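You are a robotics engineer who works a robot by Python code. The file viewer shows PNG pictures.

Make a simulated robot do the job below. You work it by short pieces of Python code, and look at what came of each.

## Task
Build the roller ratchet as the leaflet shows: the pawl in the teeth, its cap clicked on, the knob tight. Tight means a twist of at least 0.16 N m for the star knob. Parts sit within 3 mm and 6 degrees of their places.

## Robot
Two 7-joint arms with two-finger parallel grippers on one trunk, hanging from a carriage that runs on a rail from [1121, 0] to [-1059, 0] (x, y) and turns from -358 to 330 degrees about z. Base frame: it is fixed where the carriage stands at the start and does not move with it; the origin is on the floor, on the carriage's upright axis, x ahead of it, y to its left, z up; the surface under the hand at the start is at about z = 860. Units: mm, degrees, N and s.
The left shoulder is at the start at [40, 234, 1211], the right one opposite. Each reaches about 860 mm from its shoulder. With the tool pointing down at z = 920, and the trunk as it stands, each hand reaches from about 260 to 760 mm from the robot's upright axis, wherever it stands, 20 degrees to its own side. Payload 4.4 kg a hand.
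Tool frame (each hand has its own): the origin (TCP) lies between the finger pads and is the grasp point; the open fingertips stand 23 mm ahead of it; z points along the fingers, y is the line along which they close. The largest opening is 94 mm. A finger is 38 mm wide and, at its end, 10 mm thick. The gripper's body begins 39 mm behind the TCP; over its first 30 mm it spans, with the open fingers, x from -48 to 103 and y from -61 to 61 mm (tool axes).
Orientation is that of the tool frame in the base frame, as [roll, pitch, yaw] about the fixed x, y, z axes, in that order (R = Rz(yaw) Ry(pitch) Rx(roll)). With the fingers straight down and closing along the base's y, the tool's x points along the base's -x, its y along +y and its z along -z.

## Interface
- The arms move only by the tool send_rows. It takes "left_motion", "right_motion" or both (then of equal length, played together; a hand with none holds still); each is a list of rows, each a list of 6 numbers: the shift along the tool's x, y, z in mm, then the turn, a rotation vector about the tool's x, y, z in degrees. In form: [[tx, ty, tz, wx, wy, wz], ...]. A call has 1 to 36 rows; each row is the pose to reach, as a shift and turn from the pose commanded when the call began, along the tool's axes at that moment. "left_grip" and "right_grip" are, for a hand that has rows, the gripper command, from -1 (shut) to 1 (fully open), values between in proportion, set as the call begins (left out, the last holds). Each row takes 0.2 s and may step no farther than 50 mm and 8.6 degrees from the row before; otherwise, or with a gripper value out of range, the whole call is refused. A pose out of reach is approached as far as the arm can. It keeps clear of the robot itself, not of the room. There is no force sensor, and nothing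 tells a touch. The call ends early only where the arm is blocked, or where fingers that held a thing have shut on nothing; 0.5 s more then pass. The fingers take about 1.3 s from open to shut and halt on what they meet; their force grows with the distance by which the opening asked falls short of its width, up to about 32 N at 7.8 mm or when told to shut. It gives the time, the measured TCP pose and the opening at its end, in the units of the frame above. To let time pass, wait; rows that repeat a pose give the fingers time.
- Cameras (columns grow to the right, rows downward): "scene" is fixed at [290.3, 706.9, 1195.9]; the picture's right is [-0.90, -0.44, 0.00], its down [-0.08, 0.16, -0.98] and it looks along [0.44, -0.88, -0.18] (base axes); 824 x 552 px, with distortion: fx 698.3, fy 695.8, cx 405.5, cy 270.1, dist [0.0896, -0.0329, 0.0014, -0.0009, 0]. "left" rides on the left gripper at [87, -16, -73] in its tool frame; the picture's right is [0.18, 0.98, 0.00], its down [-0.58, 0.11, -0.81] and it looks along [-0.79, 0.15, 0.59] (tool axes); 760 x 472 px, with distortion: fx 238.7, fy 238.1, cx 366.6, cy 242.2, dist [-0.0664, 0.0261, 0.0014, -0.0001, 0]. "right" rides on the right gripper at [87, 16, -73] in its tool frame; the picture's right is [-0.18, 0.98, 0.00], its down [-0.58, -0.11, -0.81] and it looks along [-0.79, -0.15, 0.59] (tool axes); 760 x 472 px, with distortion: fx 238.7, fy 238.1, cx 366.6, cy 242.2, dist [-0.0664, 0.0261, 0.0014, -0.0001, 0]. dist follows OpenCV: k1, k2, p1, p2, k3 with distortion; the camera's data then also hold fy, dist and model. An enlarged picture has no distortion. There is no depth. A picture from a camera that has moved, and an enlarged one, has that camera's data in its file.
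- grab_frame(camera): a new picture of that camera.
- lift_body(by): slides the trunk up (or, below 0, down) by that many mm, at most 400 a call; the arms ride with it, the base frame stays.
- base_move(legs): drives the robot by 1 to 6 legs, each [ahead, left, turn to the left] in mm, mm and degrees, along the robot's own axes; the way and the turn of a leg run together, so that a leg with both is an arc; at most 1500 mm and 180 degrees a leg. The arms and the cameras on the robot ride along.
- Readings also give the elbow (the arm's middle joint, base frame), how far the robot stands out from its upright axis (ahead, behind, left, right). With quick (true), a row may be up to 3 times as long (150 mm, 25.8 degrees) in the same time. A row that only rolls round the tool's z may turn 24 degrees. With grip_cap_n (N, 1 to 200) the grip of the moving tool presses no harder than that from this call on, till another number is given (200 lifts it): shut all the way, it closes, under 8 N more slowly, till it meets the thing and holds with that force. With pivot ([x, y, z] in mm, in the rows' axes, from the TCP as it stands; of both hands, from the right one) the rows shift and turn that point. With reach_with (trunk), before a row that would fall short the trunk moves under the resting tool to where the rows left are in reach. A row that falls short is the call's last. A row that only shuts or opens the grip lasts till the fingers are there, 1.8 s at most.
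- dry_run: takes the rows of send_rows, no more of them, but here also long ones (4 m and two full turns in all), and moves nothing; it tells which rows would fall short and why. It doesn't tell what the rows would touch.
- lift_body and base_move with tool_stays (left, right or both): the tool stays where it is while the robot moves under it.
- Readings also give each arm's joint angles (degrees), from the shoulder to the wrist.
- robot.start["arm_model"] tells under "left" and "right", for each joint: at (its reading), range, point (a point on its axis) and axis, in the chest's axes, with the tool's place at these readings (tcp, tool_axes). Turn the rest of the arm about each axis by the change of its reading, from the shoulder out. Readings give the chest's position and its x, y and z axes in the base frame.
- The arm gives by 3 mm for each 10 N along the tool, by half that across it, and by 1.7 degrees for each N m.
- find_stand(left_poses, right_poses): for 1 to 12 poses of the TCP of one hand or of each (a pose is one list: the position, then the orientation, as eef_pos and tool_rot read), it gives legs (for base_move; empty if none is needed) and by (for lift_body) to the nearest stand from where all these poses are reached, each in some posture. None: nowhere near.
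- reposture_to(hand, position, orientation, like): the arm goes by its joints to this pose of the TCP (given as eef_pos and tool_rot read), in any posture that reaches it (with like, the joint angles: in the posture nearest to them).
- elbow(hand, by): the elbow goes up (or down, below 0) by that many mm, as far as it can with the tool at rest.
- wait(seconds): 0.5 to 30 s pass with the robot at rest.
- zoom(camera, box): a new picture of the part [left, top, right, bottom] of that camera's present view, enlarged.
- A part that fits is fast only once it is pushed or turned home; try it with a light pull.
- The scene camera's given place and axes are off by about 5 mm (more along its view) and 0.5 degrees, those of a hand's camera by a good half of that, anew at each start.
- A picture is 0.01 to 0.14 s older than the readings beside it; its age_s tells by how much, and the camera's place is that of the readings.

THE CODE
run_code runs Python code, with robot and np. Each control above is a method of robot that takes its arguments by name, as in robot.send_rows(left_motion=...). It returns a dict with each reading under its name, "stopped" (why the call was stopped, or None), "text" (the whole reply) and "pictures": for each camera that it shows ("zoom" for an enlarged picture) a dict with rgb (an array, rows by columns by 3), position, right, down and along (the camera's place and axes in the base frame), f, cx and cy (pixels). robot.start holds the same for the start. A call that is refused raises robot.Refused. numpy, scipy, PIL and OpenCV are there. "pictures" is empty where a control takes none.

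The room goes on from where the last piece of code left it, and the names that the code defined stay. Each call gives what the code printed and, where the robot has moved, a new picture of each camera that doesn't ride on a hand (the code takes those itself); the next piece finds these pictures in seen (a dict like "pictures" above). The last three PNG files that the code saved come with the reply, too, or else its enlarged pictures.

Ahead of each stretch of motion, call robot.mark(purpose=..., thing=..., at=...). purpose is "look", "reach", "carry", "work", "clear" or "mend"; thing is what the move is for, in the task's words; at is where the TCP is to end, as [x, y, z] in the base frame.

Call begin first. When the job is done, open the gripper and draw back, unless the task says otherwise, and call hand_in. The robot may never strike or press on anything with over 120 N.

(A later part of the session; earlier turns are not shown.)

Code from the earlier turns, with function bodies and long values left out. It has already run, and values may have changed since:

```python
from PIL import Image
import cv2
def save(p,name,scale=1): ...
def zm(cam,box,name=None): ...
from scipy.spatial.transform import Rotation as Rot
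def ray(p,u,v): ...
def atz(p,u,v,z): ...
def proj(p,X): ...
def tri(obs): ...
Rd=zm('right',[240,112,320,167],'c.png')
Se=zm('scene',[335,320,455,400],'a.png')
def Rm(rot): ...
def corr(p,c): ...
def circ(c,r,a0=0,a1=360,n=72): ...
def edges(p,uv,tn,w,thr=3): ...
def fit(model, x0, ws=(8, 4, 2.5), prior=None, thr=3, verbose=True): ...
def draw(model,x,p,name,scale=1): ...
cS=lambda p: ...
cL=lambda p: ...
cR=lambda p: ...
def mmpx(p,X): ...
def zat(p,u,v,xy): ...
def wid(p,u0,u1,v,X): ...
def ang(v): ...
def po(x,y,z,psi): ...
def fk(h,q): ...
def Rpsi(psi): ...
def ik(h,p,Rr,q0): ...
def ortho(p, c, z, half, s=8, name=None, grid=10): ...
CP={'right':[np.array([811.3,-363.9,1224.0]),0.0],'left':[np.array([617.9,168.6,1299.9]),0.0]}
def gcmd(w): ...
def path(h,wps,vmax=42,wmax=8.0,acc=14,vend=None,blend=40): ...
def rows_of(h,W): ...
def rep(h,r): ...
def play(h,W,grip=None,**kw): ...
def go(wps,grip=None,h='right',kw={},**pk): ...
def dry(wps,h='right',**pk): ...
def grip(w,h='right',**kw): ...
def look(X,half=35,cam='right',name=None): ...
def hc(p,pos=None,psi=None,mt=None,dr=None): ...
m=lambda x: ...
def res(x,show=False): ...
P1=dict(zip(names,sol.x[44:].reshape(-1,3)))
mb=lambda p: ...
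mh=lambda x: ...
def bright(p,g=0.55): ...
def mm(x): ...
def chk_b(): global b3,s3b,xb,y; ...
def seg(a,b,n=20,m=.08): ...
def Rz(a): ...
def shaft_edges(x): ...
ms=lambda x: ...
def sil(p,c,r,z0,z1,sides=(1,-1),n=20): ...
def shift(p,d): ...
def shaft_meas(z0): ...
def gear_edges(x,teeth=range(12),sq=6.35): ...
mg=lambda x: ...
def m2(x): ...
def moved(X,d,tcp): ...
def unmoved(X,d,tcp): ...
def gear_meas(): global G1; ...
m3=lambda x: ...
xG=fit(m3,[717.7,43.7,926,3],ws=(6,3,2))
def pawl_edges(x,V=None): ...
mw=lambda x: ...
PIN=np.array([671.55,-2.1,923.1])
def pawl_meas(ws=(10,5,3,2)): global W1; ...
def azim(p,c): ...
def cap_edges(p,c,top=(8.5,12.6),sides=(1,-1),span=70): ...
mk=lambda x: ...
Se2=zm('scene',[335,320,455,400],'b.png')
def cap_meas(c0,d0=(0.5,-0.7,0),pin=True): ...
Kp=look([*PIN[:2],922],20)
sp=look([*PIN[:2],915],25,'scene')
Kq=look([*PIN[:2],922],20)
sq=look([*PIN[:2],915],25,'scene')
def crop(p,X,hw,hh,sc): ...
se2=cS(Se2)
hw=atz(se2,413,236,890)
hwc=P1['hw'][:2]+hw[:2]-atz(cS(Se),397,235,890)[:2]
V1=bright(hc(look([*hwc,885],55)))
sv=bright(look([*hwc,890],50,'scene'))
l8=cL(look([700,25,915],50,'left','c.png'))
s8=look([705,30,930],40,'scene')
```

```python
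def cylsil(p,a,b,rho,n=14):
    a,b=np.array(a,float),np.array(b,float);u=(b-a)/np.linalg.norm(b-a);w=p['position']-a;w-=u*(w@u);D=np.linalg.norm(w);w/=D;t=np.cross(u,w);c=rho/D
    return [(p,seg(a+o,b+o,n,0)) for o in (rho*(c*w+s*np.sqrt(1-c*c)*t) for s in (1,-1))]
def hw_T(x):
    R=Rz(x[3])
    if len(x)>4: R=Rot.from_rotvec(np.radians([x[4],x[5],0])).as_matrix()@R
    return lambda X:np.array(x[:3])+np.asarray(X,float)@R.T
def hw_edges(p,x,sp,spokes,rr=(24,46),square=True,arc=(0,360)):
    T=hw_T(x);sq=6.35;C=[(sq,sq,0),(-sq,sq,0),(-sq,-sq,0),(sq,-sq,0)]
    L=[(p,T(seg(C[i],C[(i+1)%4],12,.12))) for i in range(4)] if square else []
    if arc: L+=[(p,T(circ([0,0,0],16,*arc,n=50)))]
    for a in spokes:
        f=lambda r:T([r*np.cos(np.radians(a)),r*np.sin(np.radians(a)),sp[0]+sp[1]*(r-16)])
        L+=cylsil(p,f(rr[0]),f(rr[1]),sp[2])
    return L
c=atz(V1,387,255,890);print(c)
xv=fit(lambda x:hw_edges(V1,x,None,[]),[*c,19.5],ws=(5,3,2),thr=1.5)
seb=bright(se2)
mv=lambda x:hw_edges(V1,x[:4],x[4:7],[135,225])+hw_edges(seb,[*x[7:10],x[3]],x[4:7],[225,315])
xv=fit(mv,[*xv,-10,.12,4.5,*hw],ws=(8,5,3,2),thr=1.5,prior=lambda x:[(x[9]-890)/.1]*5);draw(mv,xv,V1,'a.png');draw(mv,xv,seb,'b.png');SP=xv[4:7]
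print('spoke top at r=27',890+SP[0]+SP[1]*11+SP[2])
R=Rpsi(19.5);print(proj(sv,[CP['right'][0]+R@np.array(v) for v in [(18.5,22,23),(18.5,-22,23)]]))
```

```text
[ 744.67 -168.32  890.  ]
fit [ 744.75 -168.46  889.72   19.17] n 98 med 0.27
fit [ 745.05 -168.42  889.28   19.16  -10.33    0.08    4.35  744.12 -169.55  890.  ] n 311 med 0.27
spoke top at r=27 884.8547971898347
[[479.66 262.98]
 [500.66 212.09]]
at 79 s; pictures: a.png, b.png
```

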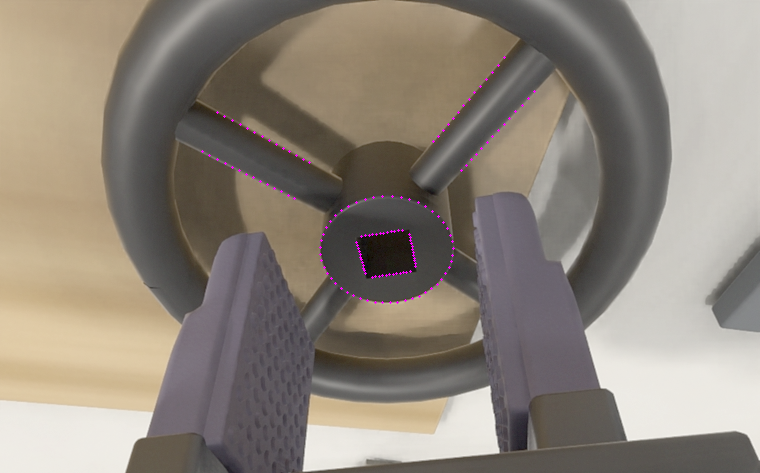

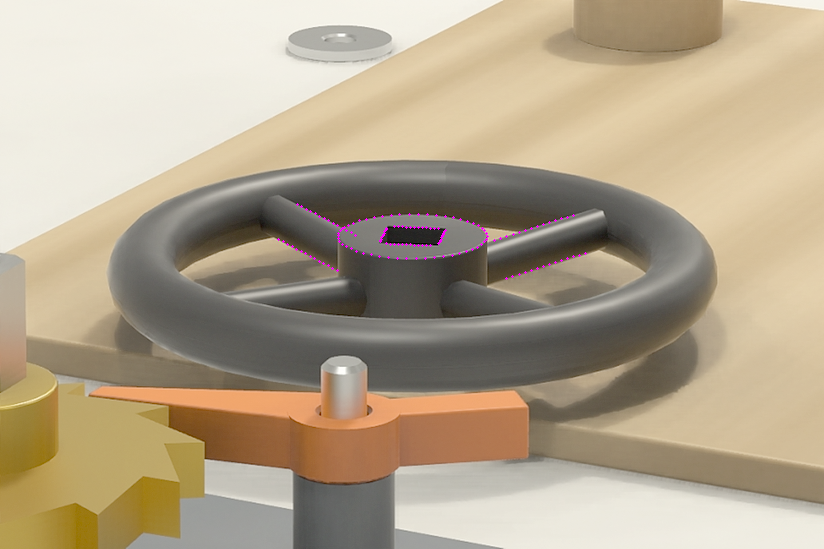

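```python
r=go([(744.7,-168.45,908.2,19.2)],acc=7)
assert r['right_eef_pos'][2]<910.3
r=grip(0)
V1=bright(hc(look([*hwc,885],50)))
mv=lambda x:hw_edges(V1,x,SP,[135,225],rr=(30,46))
xv=fit(mv,xv[:4],ws=(8,5,3,2),thr=1.5);draw(mv,xv,V1,'a.png');inv=np.r_[Rz(-19.2)@(xv[:3]-CP['right'][0]),xv[3]-19.2];print(inv)
sv=bright(look([*hwc,890],50,'scene'));save(sv,'b.png')
```

```text
t 79.8 stopped None | cmd [ 744.7  -168.45  908.2 ] 19.2 | err [-1.6   2.05  0.2 ] [ 0.09  0.03 -0.1 ] | w 42.0 | q [57.1, 38.4, -85.7, 101.4, 61.5, -79.5, 45.6] elbow [584.1, -442.8, 1144.5] chest z 1312.6
t 80.8 stopped None | cmd [ 744.7  -168.45  908.2 ] 19.2 | err [-1.8   1.85  0.1 ] [-0.  -0.  -0.1] | w 30.4 | q [57.1, 38.5, -85.7, 101.5, 61.4, -79.5, 45.7] elbow [584.1, -442.8, 1144.5] chest z 1312.6
fit [ 745.23 -168.49  888.85   19.31] n 154 med 0.48
[  0.49  -0.21 -19.35   0.11]
at 81 s; pictures: scene, a.png, b.png
```

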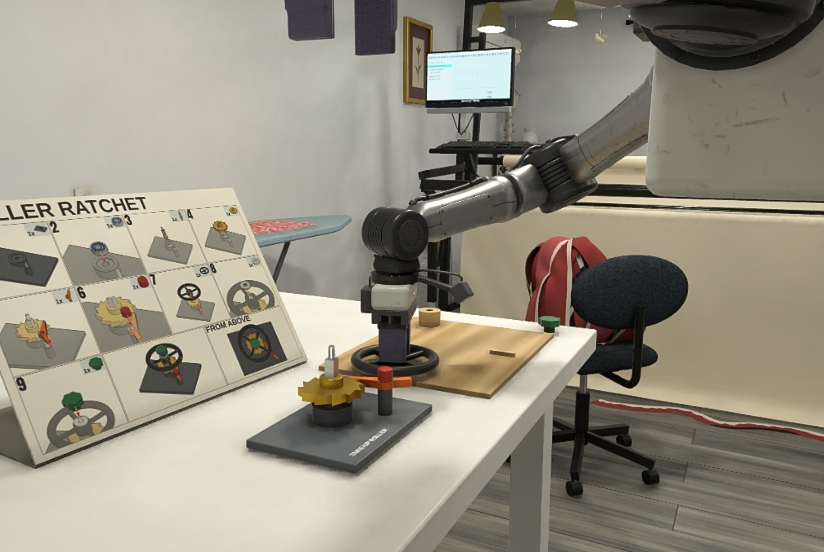

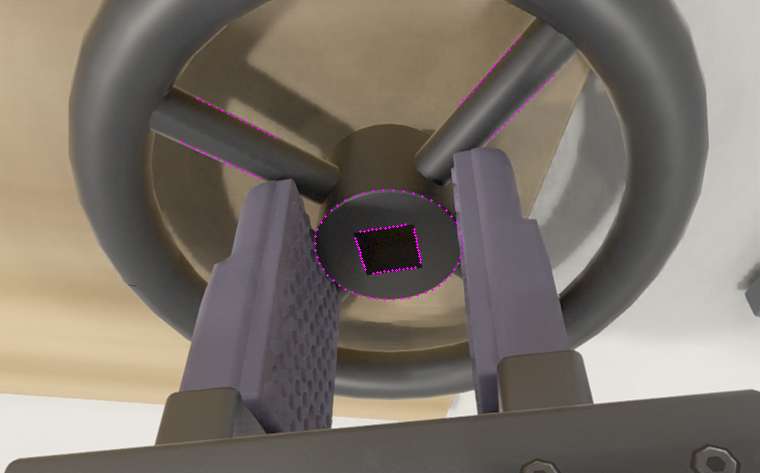

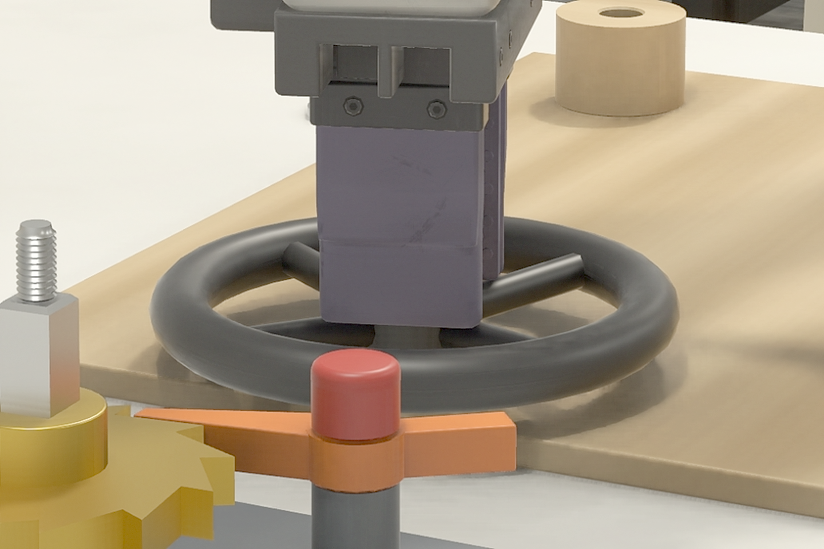

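```python
PLC=[(631.6,-56.3),(771.6,-56.3),(771.6,133.7),(631.6,133.7)]
xg2=fit(lambda x:[(l8,X) for X in gear_edges([x[0],x[1],xG[2],x[2]],sq=0)],[*xG[:2],xG[3]],ws=(7,4,2));l8s=shift(l8,np.r_[xG[:2]-xg2[:2],0])
def m2(x):
    T=lambda X:np.r_[x[:2],904]+X@Rz(x[2]).T
    return [(p,T(seg((a,b,25),(a,b,42)))) for p in (s8,l8s) for a,b in ((6,6),(-6,6),(-6,-6))]+[(p,T(seg(a,b))) for p in (s8,l8s) for a,b in (((6,6,43),(-6,6,43)),((-6,6,43),(-6,-6,43)))]
xsh=fit(m2,[717.7,43.7,3],ws=(5,3,2),thr=2)
ps_=xsh[2]-inv[3];tg=xsh[:2]-(Rz(ps_)@inv[:3])[:2]*0.6-[0.4,-0.8];print(tg,ps_)
robot.mark(purpose='carry',thing='handwheel',at=[*tg,967])
r=go([(744.7,-168.45,1025,19.2),(*tg,1035,ps_),(*tg,1009,ps_)],blend=[60,24],vend=7,acc=8,vmax=32)
V1=bright(hc(look([717.7,43.7,960],60)));save(V1,'a.png');sv=bright(look([717.7,43.7,965],50,'scene'));save(sv,'b.png')
```

```text
fit [718.25  43.77   2.74] n 180 med 0.25
fit [717.95  43.66   2.8 ] n 200 med 0.78
[717.25  44.57] 2.6883239018791625
t 84.3 stopped None | cmd [ 717.25   44.57 1009.  ] 2.69 | err [ 0.25 -0.47  0.  ] [ 0.01 -0.2   0.11] | w 30.4 | q [64.6, 11.2, -83.1, 98.7, 65.3, -95.2, 82.1] elbow [659.1, -276.5, 1154.8] chest z 1312.6
at 84 s; pictures: scene, a.png, b.png
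```

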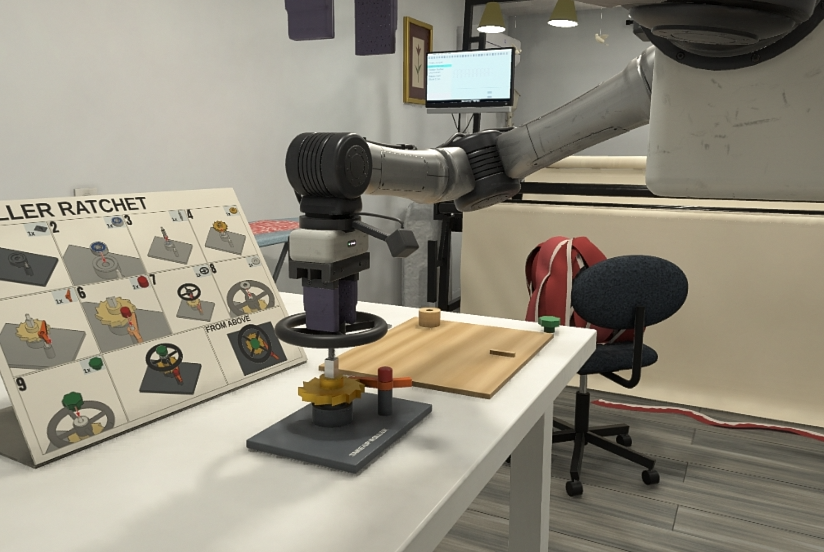

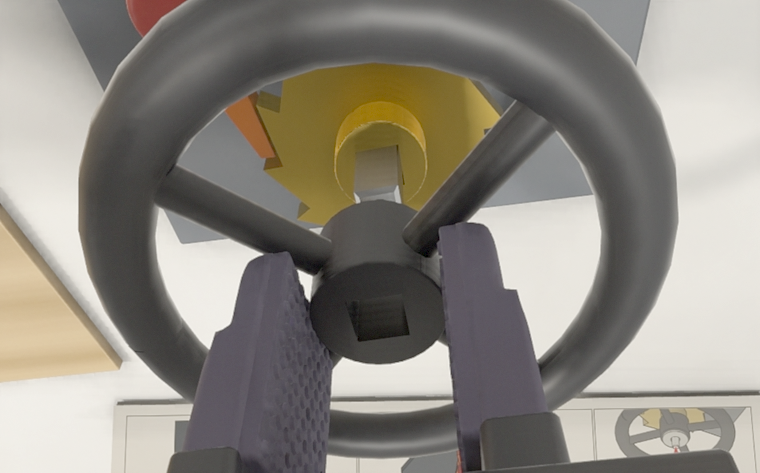

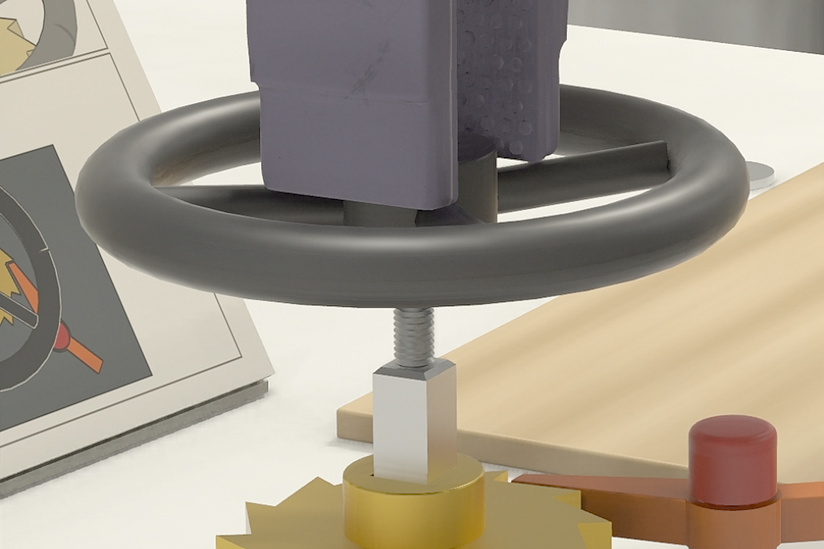

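```python
def torsil(p,x,tp,a0,a1,outer=True,n=40):
    T=hw_T(x);o=T([0,0,0]);R=(T(np.eye(3))-o);O=R@(p['position']-o)
    ph=np.radians(np.linspace(a0,a1,n))+np.arctan2(O[1],O[0]);er=np.stack([np.cos(ph),np.sin(ph),0*ph],1);C=tp[0]*er+[0,0,tp[2]]
    w=O-C;a=(w*er).sum(1);b=w[:,2];th=np.arctan2(b,a)+(-1 if outer else 1)*np.arccos(tp[1]/np.hypot(a,b))
    return [(p,T(C+tp[1]*(np.cos(th)[:,None]*er+np.sin(th)[:,None]*np.array([0,0,1.]))))]
TP=fit(lambda t:torsil(seb,[744.12,-169.55,890,19.2],t,15,300)+torsil(seb,[744.12,-169.55,890,19.2],t,-60,60,False),[58,7,-7],ws=(10,5,3,2))
def hw_meas(d0=(0.4,-0.8,0)):
    tcp,psi=CP['right'];c=tcp+Rz(psi)@inv[:3]+d0
    V=bright(hc(look(c-[0,0,28],52)));s=bright(look(c-[0,0,22],50,'scene'))
    T=lambda X:np.r_[xsh[:2],904]+X@Rz(xsh[2]).T
    ST=gear_edges(xG,teeth=[3,9,10],sq=0)+[circ(xG[:3]-[0,0,12],14,120,240,30)]+[T(seg((a,b,24),(a,b,34),10)) for a,b in ((-6,6),(-6,-6))]
    def m(x):
        xh=np.r_[x[:3]-x[6:9],x[3:6]]
        return [(V,X-x[6:9]) for X in ST]+hw_edges(V,xh,SP,[135,225],rr=(30,46),arc=(-50,40))+[(V,hw_T(xh)(circ([0,0,-22],16,150,215,20)))]+torsil(V,xh,TP,-100,100,False)+torsil(V,xh,TP,40,110,n=15)+torsil(V,xh,TP,-110,-40,n=15)+torsil(s,x[:6],TP,-140,140,n=80)
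    x=fit(m,[*c,psi+inv[3],0,0,*d0],ws=(8,5,3,2),thr=1.5);draw(m,x,V,'a.png',1.2);draw(m,x,s,'b.png')
    b=hw_T(x[:6])([0,0,-22]);print('bottom',b,'off',b[:2]-xsh[:2],'in hand',x[:3]-x[6:9]-tcp);return x
xx=hw_meas()
```

```text
fit [57.65  7.5  -7.55] n 80 med 0.26
fit [717.18  43.5  991.73   2.9    0.01  -0.18   0.62  -1.08   0.89] n 412 med 0.46
bottom [717.25  43.5  969.73] off [-0.7  -0.16] in hand [ -0.7    0.   -18.16]
at 84 s; pictures: a.png, b.png
```

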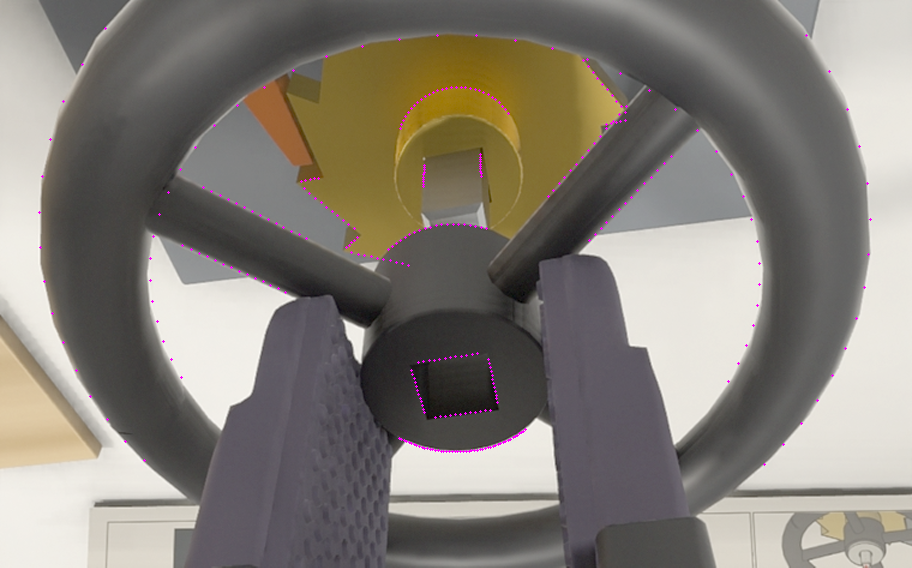

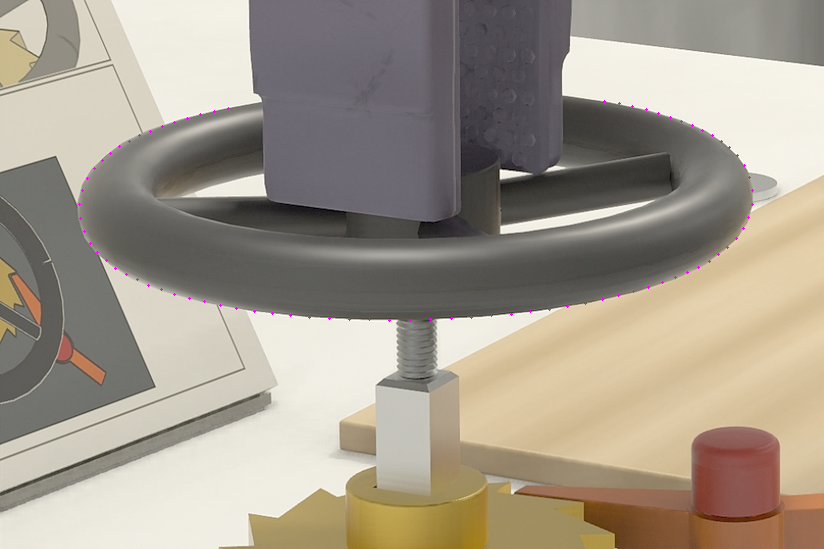

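```python
robot.mark(purpose='work',thing='handwheel',at=[717.7,44.6,965])
r=play('right',[(717.7,44.7,z,2.6) for z in (1006,1000,994,990,987.5,985,982)])
if r['right_eef_pos'][2]-982<2:
    r=go([(717.7,44.5,964.6,2.6)],acc=4,vmax=7)
xx=hw_meas((.4,-.8,1.5))
```

```text
t 85.9 stopped None | cmd [717.7  44.7 982. ] 2.6 | err [-1.   0.2  0.7] [ 0.01 -0.2   0.2 ] | w 30.4 | q [62.5, 11.0, -84.5, 96.6, 63.0, -92.8, 80.8] elbow [652.0, -276.2, 1142.6] chest z 1312.5
t 87.1 stopped None | cmd [717.7  44.5 964.6] 2.6 | err [-0.6  1.   2.1] [ 0.1 -0.1  0.2] | w 30.4 | q [61.3, 10.8, -85.3, 95.2, 61.7, -91.4, 80.0] elbow [651.0, -276.0, 1136.1] chest z 1312.6
code55:5: RuntimeWarning: invalid value encountered in arccos
  w=O-C;a=(w*er).sum(1);b=w[:,2];th=np.arctan2(b,a)+(-1 if outer else 1)*np.arccos(tp[1]/np.hypot(a,b))
fit [717.71  44.02 948.28   2.4    0.04  -0.05   0.83  -0.53   1.6 ] n 379 med 0.47
bottom [717.73  44.03 926.28] off [-0.22  0.37] in hand [ -0.82   0.04 -17.93]
at 87 s; pictures: scene, a.png, b.png
```

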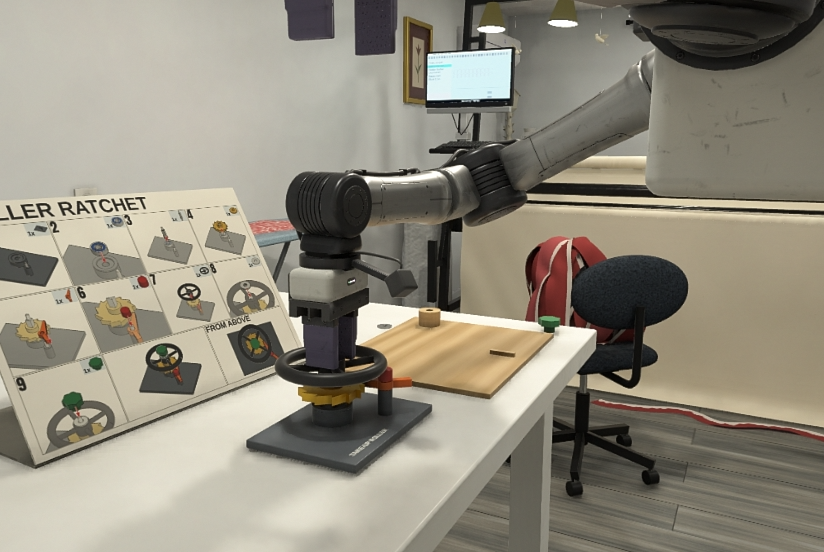

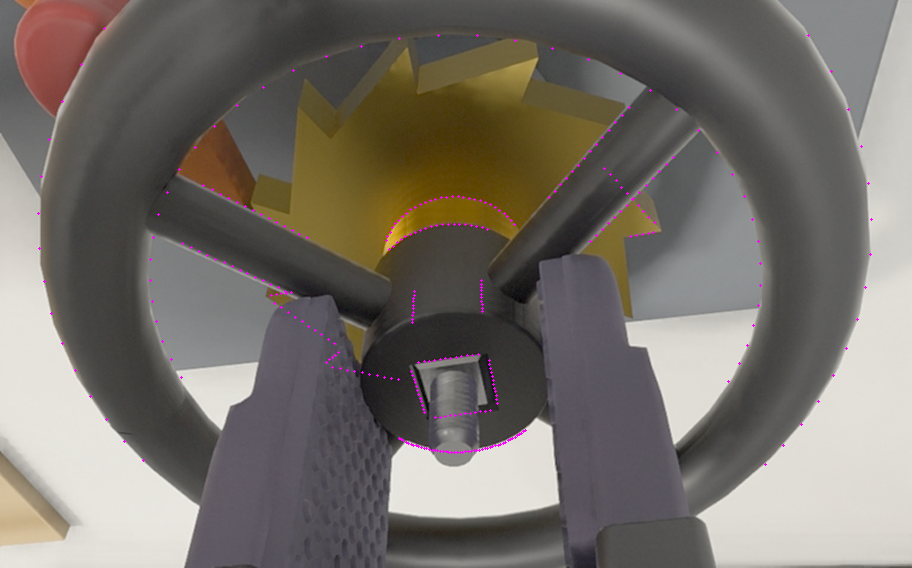

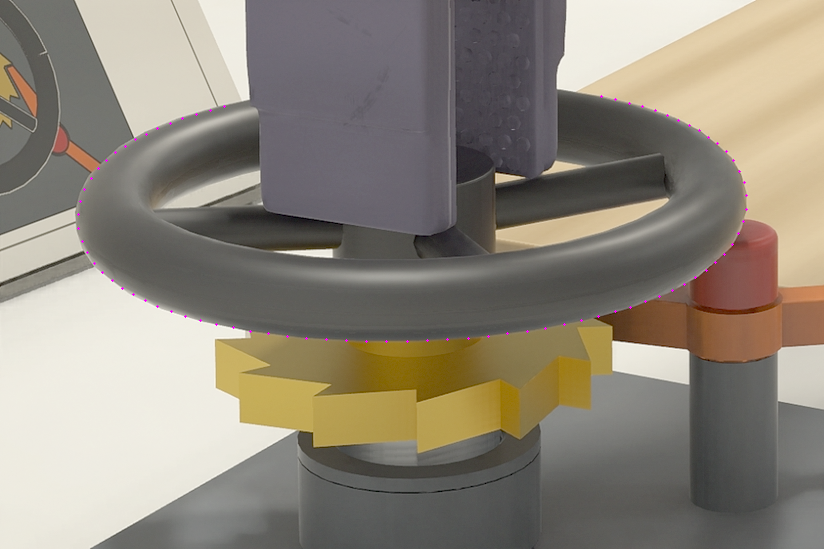

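```python
robot.mark(purpose='clear',thing='handwheel',at=[717.7,44.5,966.5])
r=play('right',[(717.7,44.5,966.4,2.6)]);r=grip(39)
wp=[(717.7,44.5,1025,2.6),(884.8,-399.4,975,0),(884.8,-399.4,897,0)]
t=dry(wp,blend=[35,45],vend=10,acc=12)
if 'every row' in t:
    robot.mark(purpose='reach',thing='washer',at=[884.8,-399.4,883.2])
    r=go(wp,blend=[35,45],vend=10,acc=12)
    U1=hc(look([884.5,-399.4,863],32,name='a.png'));su=look([884.5,-399.4,875],40,'scene','b.png');l8=cL(look([710,35,940],70,'left','c.png'));s8=look([717,44,945],40,'scene')
```

```text
t 87.5 stopped None | cmd [717.7  44.5 966.4] 2.6 | err [-0.8  1.   0.4] [ 0.  -0.1  0.2] | w 30.4 | q [61.3, 10.8, -85.3, 95.2, 61.7, -91.5, 80.0] elbow [651.0, -276.0, 1136.1] chest z 1312.5
t 88.3 stopped None | cmd [717.7  44.5 966.4] 2.6 | err [-0.8  1.   0.7] [ 0.  -0.1  0.2] | w 38.7 | q [61.3, 10.8, -85.3, 95.2, 61.7, -91.5, 80.1] elbow [651.0, -276.0, 1136.1] chest z 1312.6
18 rows: every row is in reach
t 92.3 stopped None | cmd [ 884.8 -399.4  897. ] 0.0 | err [ 0.3 -0.1  0. ] [-0.  -0.1 -0. ] | w 38.7 | q [59.9, 41.8, -77.6, 59.2, 74.8, -71.7, 17.4] elbow [580.3, -460.1, 1170.3] chest z 1313.0
at 92 s; pictures: scene, a.png, b.png, c.png
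```

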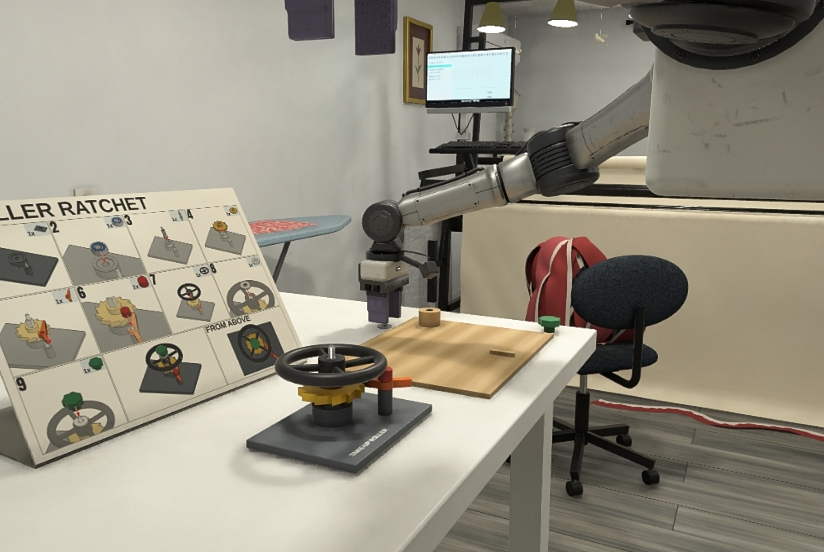

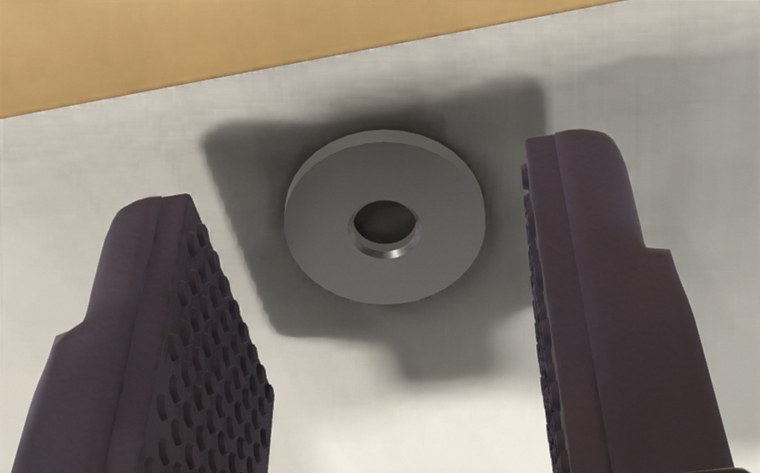

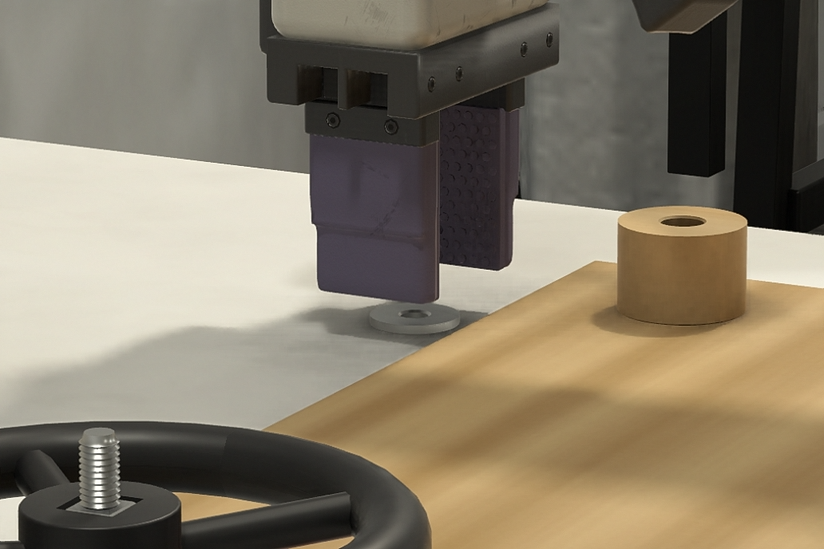

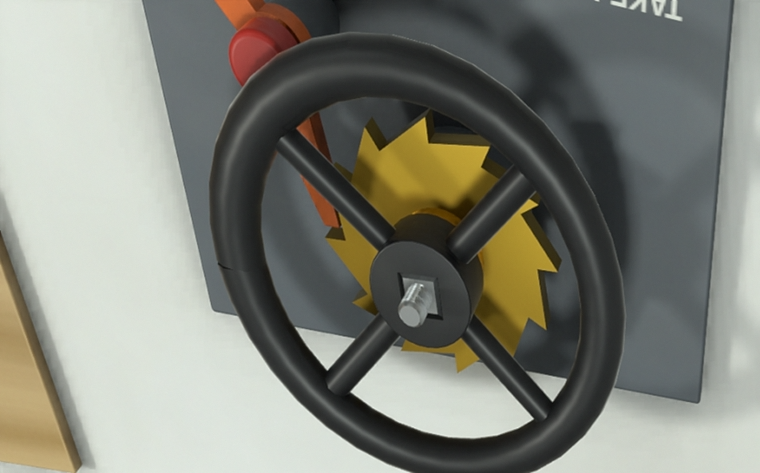

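```python
mu=lambda x:[(U1,circ(x[:3],14)),(U1,circ(x[:3],x[3],n=36)),(U1,circ(x[:3]-[0,0,3],14,130,230,24))]
xu=fit(mu,[*atz(U1,385,229,863),5],ws=(8,4,2),thr=2);draw(mu,xu,U1,'a.png');RW=xu[3]
print('board edge',atz(U1,50,109,868),atz(U1,560,12,868))
assert abs(xu[2]-863)<1.5 and np.linalg.norm(xu[:2]-[884.8,-399.4])<3
zz=883.0+(xu[2]-863)*.5
r=go([(xu[0],xu[1],zz,0)],acc=6);r=grip(0)
U1=hc(look([884.5,-399.4,863],28));mu=lambda x:[(U1,circ(x[:3],14,110,400)),(U1,circ(x[:3],RW,n=36)),(U1,circ(x[:3]-[0,0,3],14,130,230,24))]
xu=fit(mu,xu[:3],ws=(10,4,2),thr=2);draw(mu,xu,U1,'b.png');inu=xu-CP['right'][0];print(inu)
```

```text
fit [ 885.36 -399.18  862.28    5.09] n 126 med 0.41
board edge [ 856.05 -433.74  868.  ] [ 855.43 -374.09  868.  ]
t 93.4 stopped None | cmd [ 885.36 -399.18  882.64] 0.0 | err [-1.36  1.28  0.66] [-0.  -0.1 -0. ] | w 38.7 | q [58.9, 40.5, -77.5, 56.7, 74.6, -70.4, 16.3] elbow [586.5, -452.6, 1163.9] chest z 1313.0
t 94.1 stopped None | cmd [ 885.36 -399.18  882.64] 0.0 | err [-1.46  1.28  0.86] [-0.  -0.1 -0. ] | w 26.8 | q [59.0, 40.5, -77.5, 56.7, 74.6, -70.4, 16.4] elbow [586.5, -452.6, 1163.9] chest z 1313.0
fit [ 885.29 -399.14  862.14] n 128 med 0.35
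[ -0.07   0.04 -20.5 ]
at 94 s; pictures: scene, a.png, b.png
```

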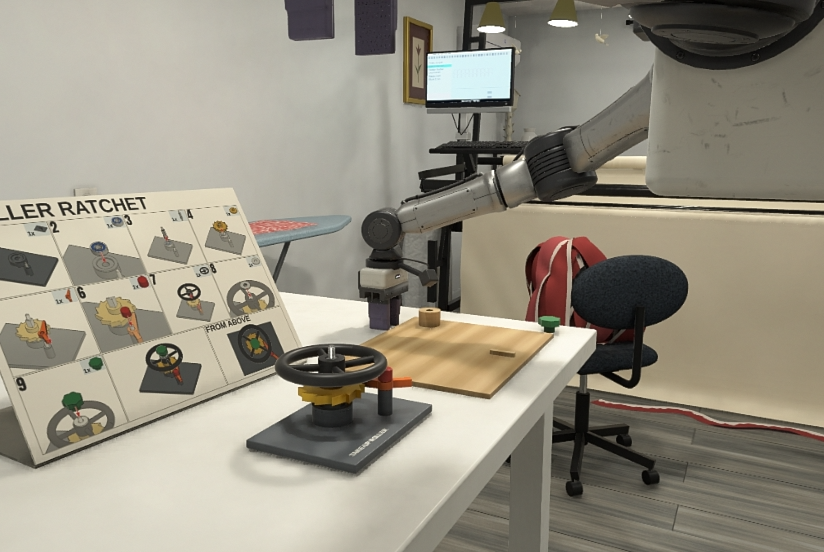

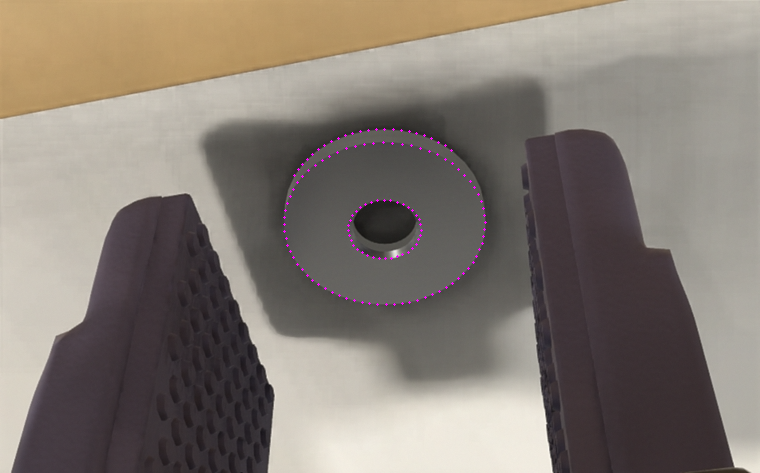

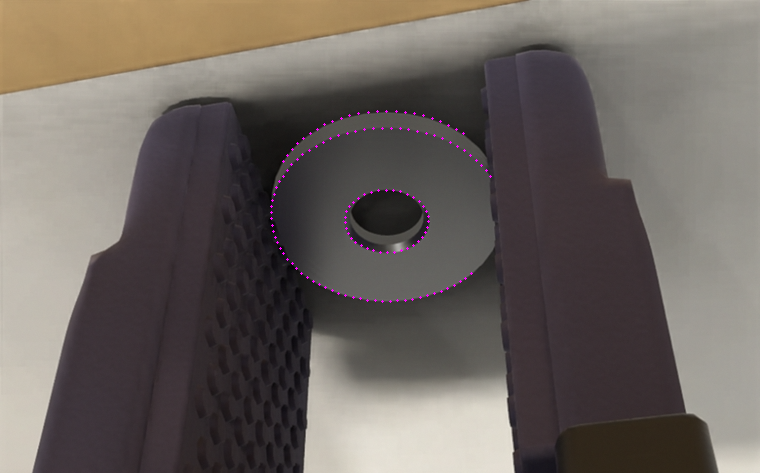

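```python
xg2=fit(lambda x:[(l8,X) for X in gear_edges([x[0],x[1],xG[2],x[2]],sq=0)],[*xG[:2],xG[3]],ws=(7,4,2));l8s=shift(l8,np.r_[xG[:2]-xg2[:2],0])
s8b,l8b=bright(s8),bright(l8s)
STUD=fit(lambda x:[(p,circ(x[:3],3,n=30)) for p in (s8,l8s)],[717.8,43.8,963],ws=(4,3,2))
xHW=fit(lambda x:hw_edges(l8b,x,SP,[45,135,225,315])+hw_edges(s8b,x,SP,[],square=False),[717.8,43.9,948,2.5],ws=(4,3,2),thr=1.5)
robot.mark(purpose='carry',thing='washer',at=[717.4,44.5,971.5])
r=go([(885.36,-399.18,975,0),(717.4,44.5,1025,-25),(717.4,44.5,990.5,-25)],blend=[45,28],vend=8,acc=9,vmax=38)
U1=bright(hc(look([717.8,43.8,960],30)));save(U1,'a.png');su=bright(look([717.8,43.8,960],30,'scene'));save(su,'b.png')
```

```text
fit [718.25  43.73   2.73] n 157 med 0.21
fit [717.96  43.49 962.89] n 59 med 0.29
fit [717.85  43.69 948.12   2.93] n 257 med 0.47
t 98.4 stopped None | cmd [717.4  44.5 990.5] -25.0 | err [-0.6  1.3  0.3] [ 0.09 -0.04  0.1 ] | w 26.8 | q [61.5, 11.0, -82.2, 97.3, 62.4, -94.9, 108.1] elbow [648.4, -274.6, 1136.2] chest z 1312.3
at 98 s; pictures: scene, a.png, b.png
```

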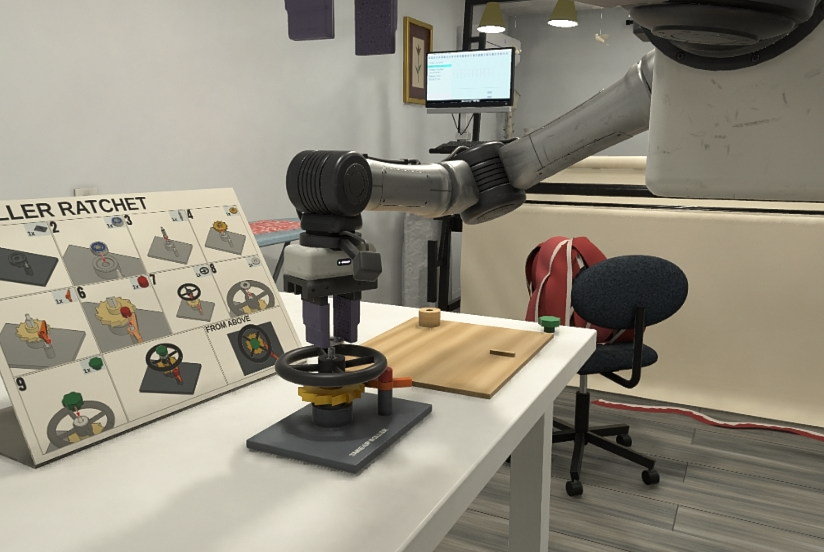

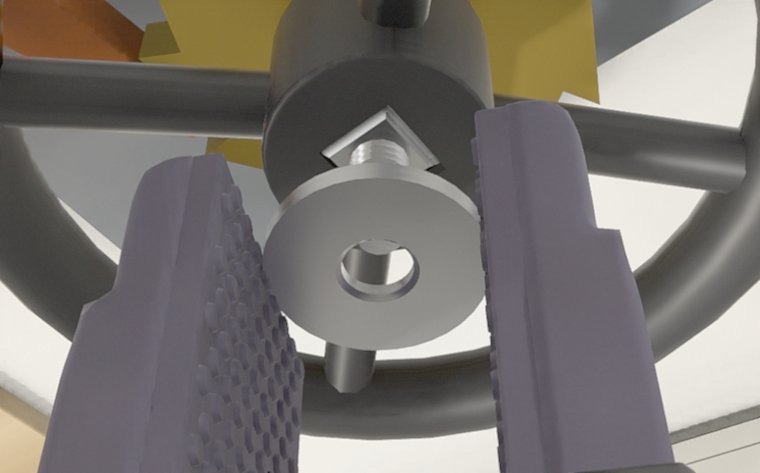

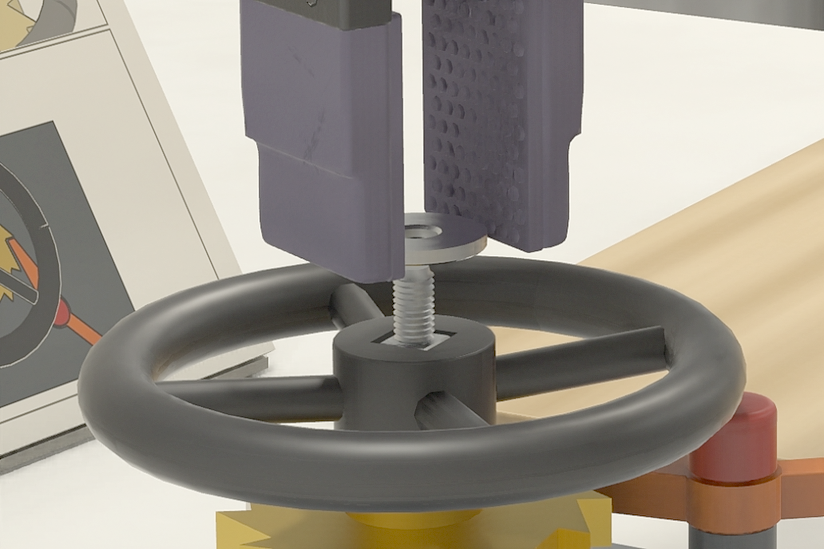

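```python
def wash_meas(d0=(0.4,-0.8,0.3)):
    tcp,psi=CP['right'];c=tcp+inu+d0
    U=bright(hc(look([717.8,43.8,955],32)));s=bright(look([717.8,43.8,960],30,'scene'));a=azim(U,c)
    def m(x):
        xh=np.r_[xHW[:3]-x[3:6],xHW[3]];w=x[:3]-x[3:6]
        return hw_edges(U,xh,SP,[45,225],rr=(30,46),square=False,arc=(a-80,a+80))+[(U,circ(w,14,a-70,a+230)),(U,circ(w,RW,n=36)),(U,circ(w-[0,0,3],14,a-50,a+50,24)),(s,circ(x[:3],14,130,300,40)),(s,circ(x[:3]-[0,0,3],14,125,205,24)),(s,circ(x[:3],RW,130,310,20))]+[(U,X-x[3:6]) for X in gear_edges(xG,teeth=[2,3],sq=0)]
    x=fit(m,[*c,*d0],ws=(8,5,3,2),thr=1.5);draw(m,x,U,'a.png',1.2);draw(m,x,s,'b.png')
    print('washer top',x[:3],'off',x[:2]-STUD[:2],'in hand',x[:3]-x[3:6]-tcp);return x
xx=wash_meas()
```

```text
fit [717.64  43.47 969.8    0.1   -0.99   0.02] n 320 med 0.49
washer top [717.64  43.47 969.8 ] off [-0.32 -0.02] in hand [  0.14  -0.04 -20.72]
at 98 s; pictures: a.png, b.png
```

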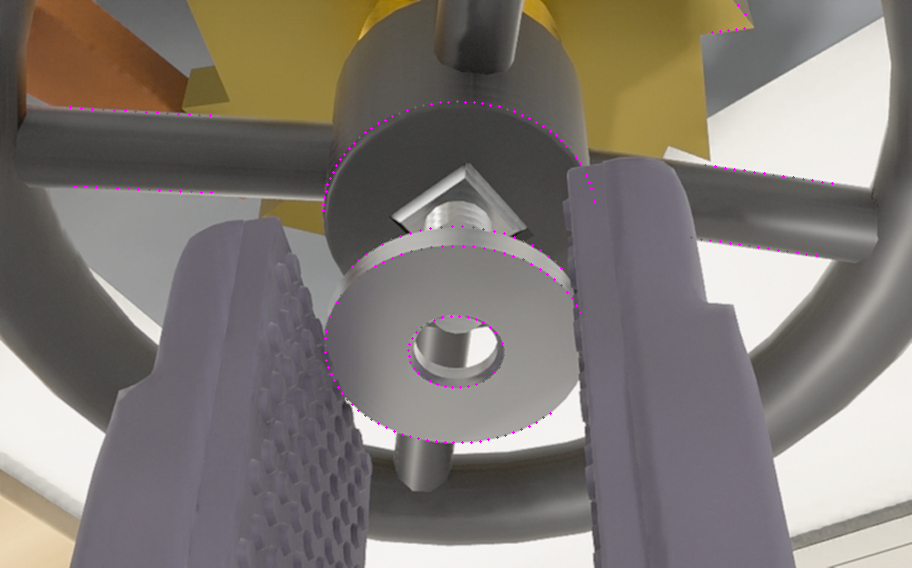

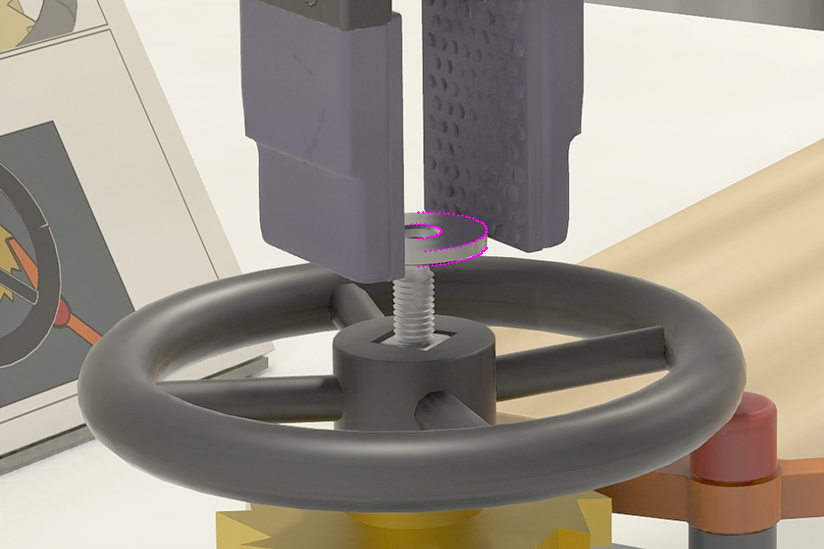

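```python
r=play('right',[(717.6,44.5,z,-25) for z in (989,986.8,984.3,981,977,973.8,972.0)])
U1=bright(hc(look([717.8,43.8,955],30)));save(U1,'a.png');su=bright(look([717.8,43.8,960],30,'scene'));save(su,'b.png')
```

```text
t 100.2 stopped None | cmd [717.6  44.5 972. ] -25.0 | err [-0.4  0.3  0.8] [ 0.18 -0.08  0.1 ] | w 26.8 | q [60.2, 10.9, -83.1, 95.9, 60.9, -93.3, 107.2] elbow [645.8, -273.2, 1130.3] chest z 1312.3
at 100 s; pictures: scene, a.png, b.png
```

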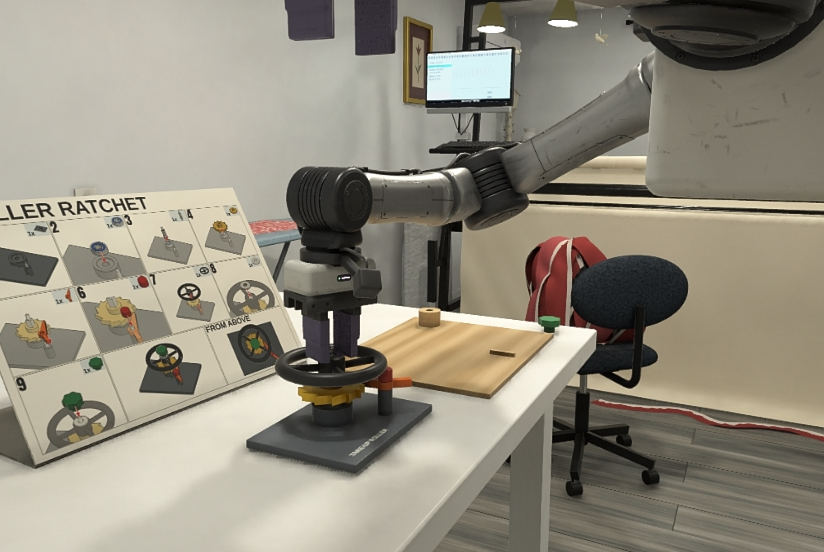

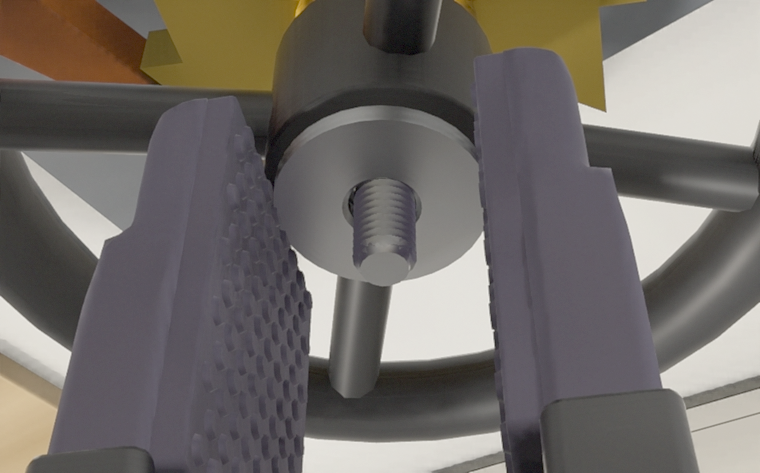

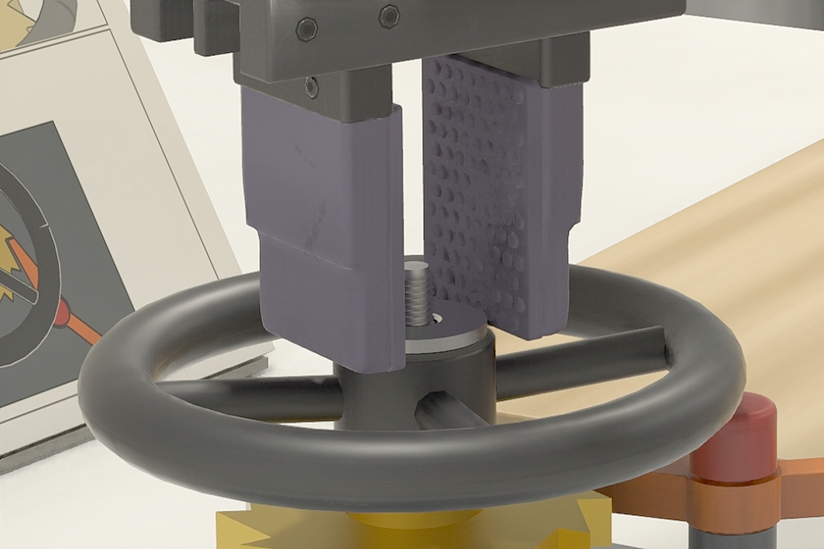

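```python
rd=hc(Rd,[531.76,-363.6,1124.6],0)
LB=np.array([atz(rd,u,v,884) for u,v in [(323,167),(426,218),(463,309),(416,370),(320,361),(240,288),(238,199)]]);kc=LB.mean(0)
la_=np.array([ang(q-kc) for q in LB]);ph=np.degrees(np.angle(np.exp(7j*np.radians(la_)).sum()))/7;print(kc,la_,np.linalg.norm(LB-kc,axis=1),ph)
cands=ph-90+180/7*np.arange(20);pk=cands[np.argmin(abs(cands-110))];print(pk)
robot.mark(purpose='clear',thing='washer',at=[717.6,44.5,972])
r=grip(51)
wp=[(717.6,44.5,1025,-25),(605.2,-510.5,975,pk),(605.2,-510.5,917,pk)]
t=dry(wp,blend=[30,42],vend=10,acc=12,wmax=8.4)
if 'every row' in t:
    robot.mark(purpose='reach',thing='star knob',at=[605.2,-510.5,895])
    r=go(wp,blend=[30,42],vend=10,acc=12,wmax=8.4)
    N1=hc(look([604.6,-510.2,878],35,name='a.png'));s8=look([717,44,945],40,'scene','b.png');l8=cL(look([710,35,940],70,'left','c.png'))
```

```text
[ 605.36 -510.94  884.  ] [ 163.39  111.58   60.38    9.31  -42.18  -93.88 -145.17] [19.76 19.97 19.82 19.91 19.77 19.99 20.05] 9.062233644087152
99.06223364408716
t 101.1 stopped None | cmd [717.6  44.5 972. ] -25.0 | err [-0.4  0.3  0.7] [ 0.18 -0.08  0.1 ] | w 50.6 | q [60.2, 10.9, -83.1, 95.9, 60.9, -93.3, 107.2] elbow [645.8, -273.2, 1130.3] chest z 1312.3
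21 rows: every row is in reach
t 105.7 stopped None | cmd [ 605.2 -510.5  917. ] 99.06 | err [0.7 0.3 1. ] [ 0.04  0.41 -0.06] | w 50.6 | q [53.6, 86.3, -92.9, 108.7, 73.1, -54.4, -71.0] elbow [360.9, -608.2, 1279.2] chest z 1312.3
at 106 s; pictures: scene, a.png, b.png, c.png
```

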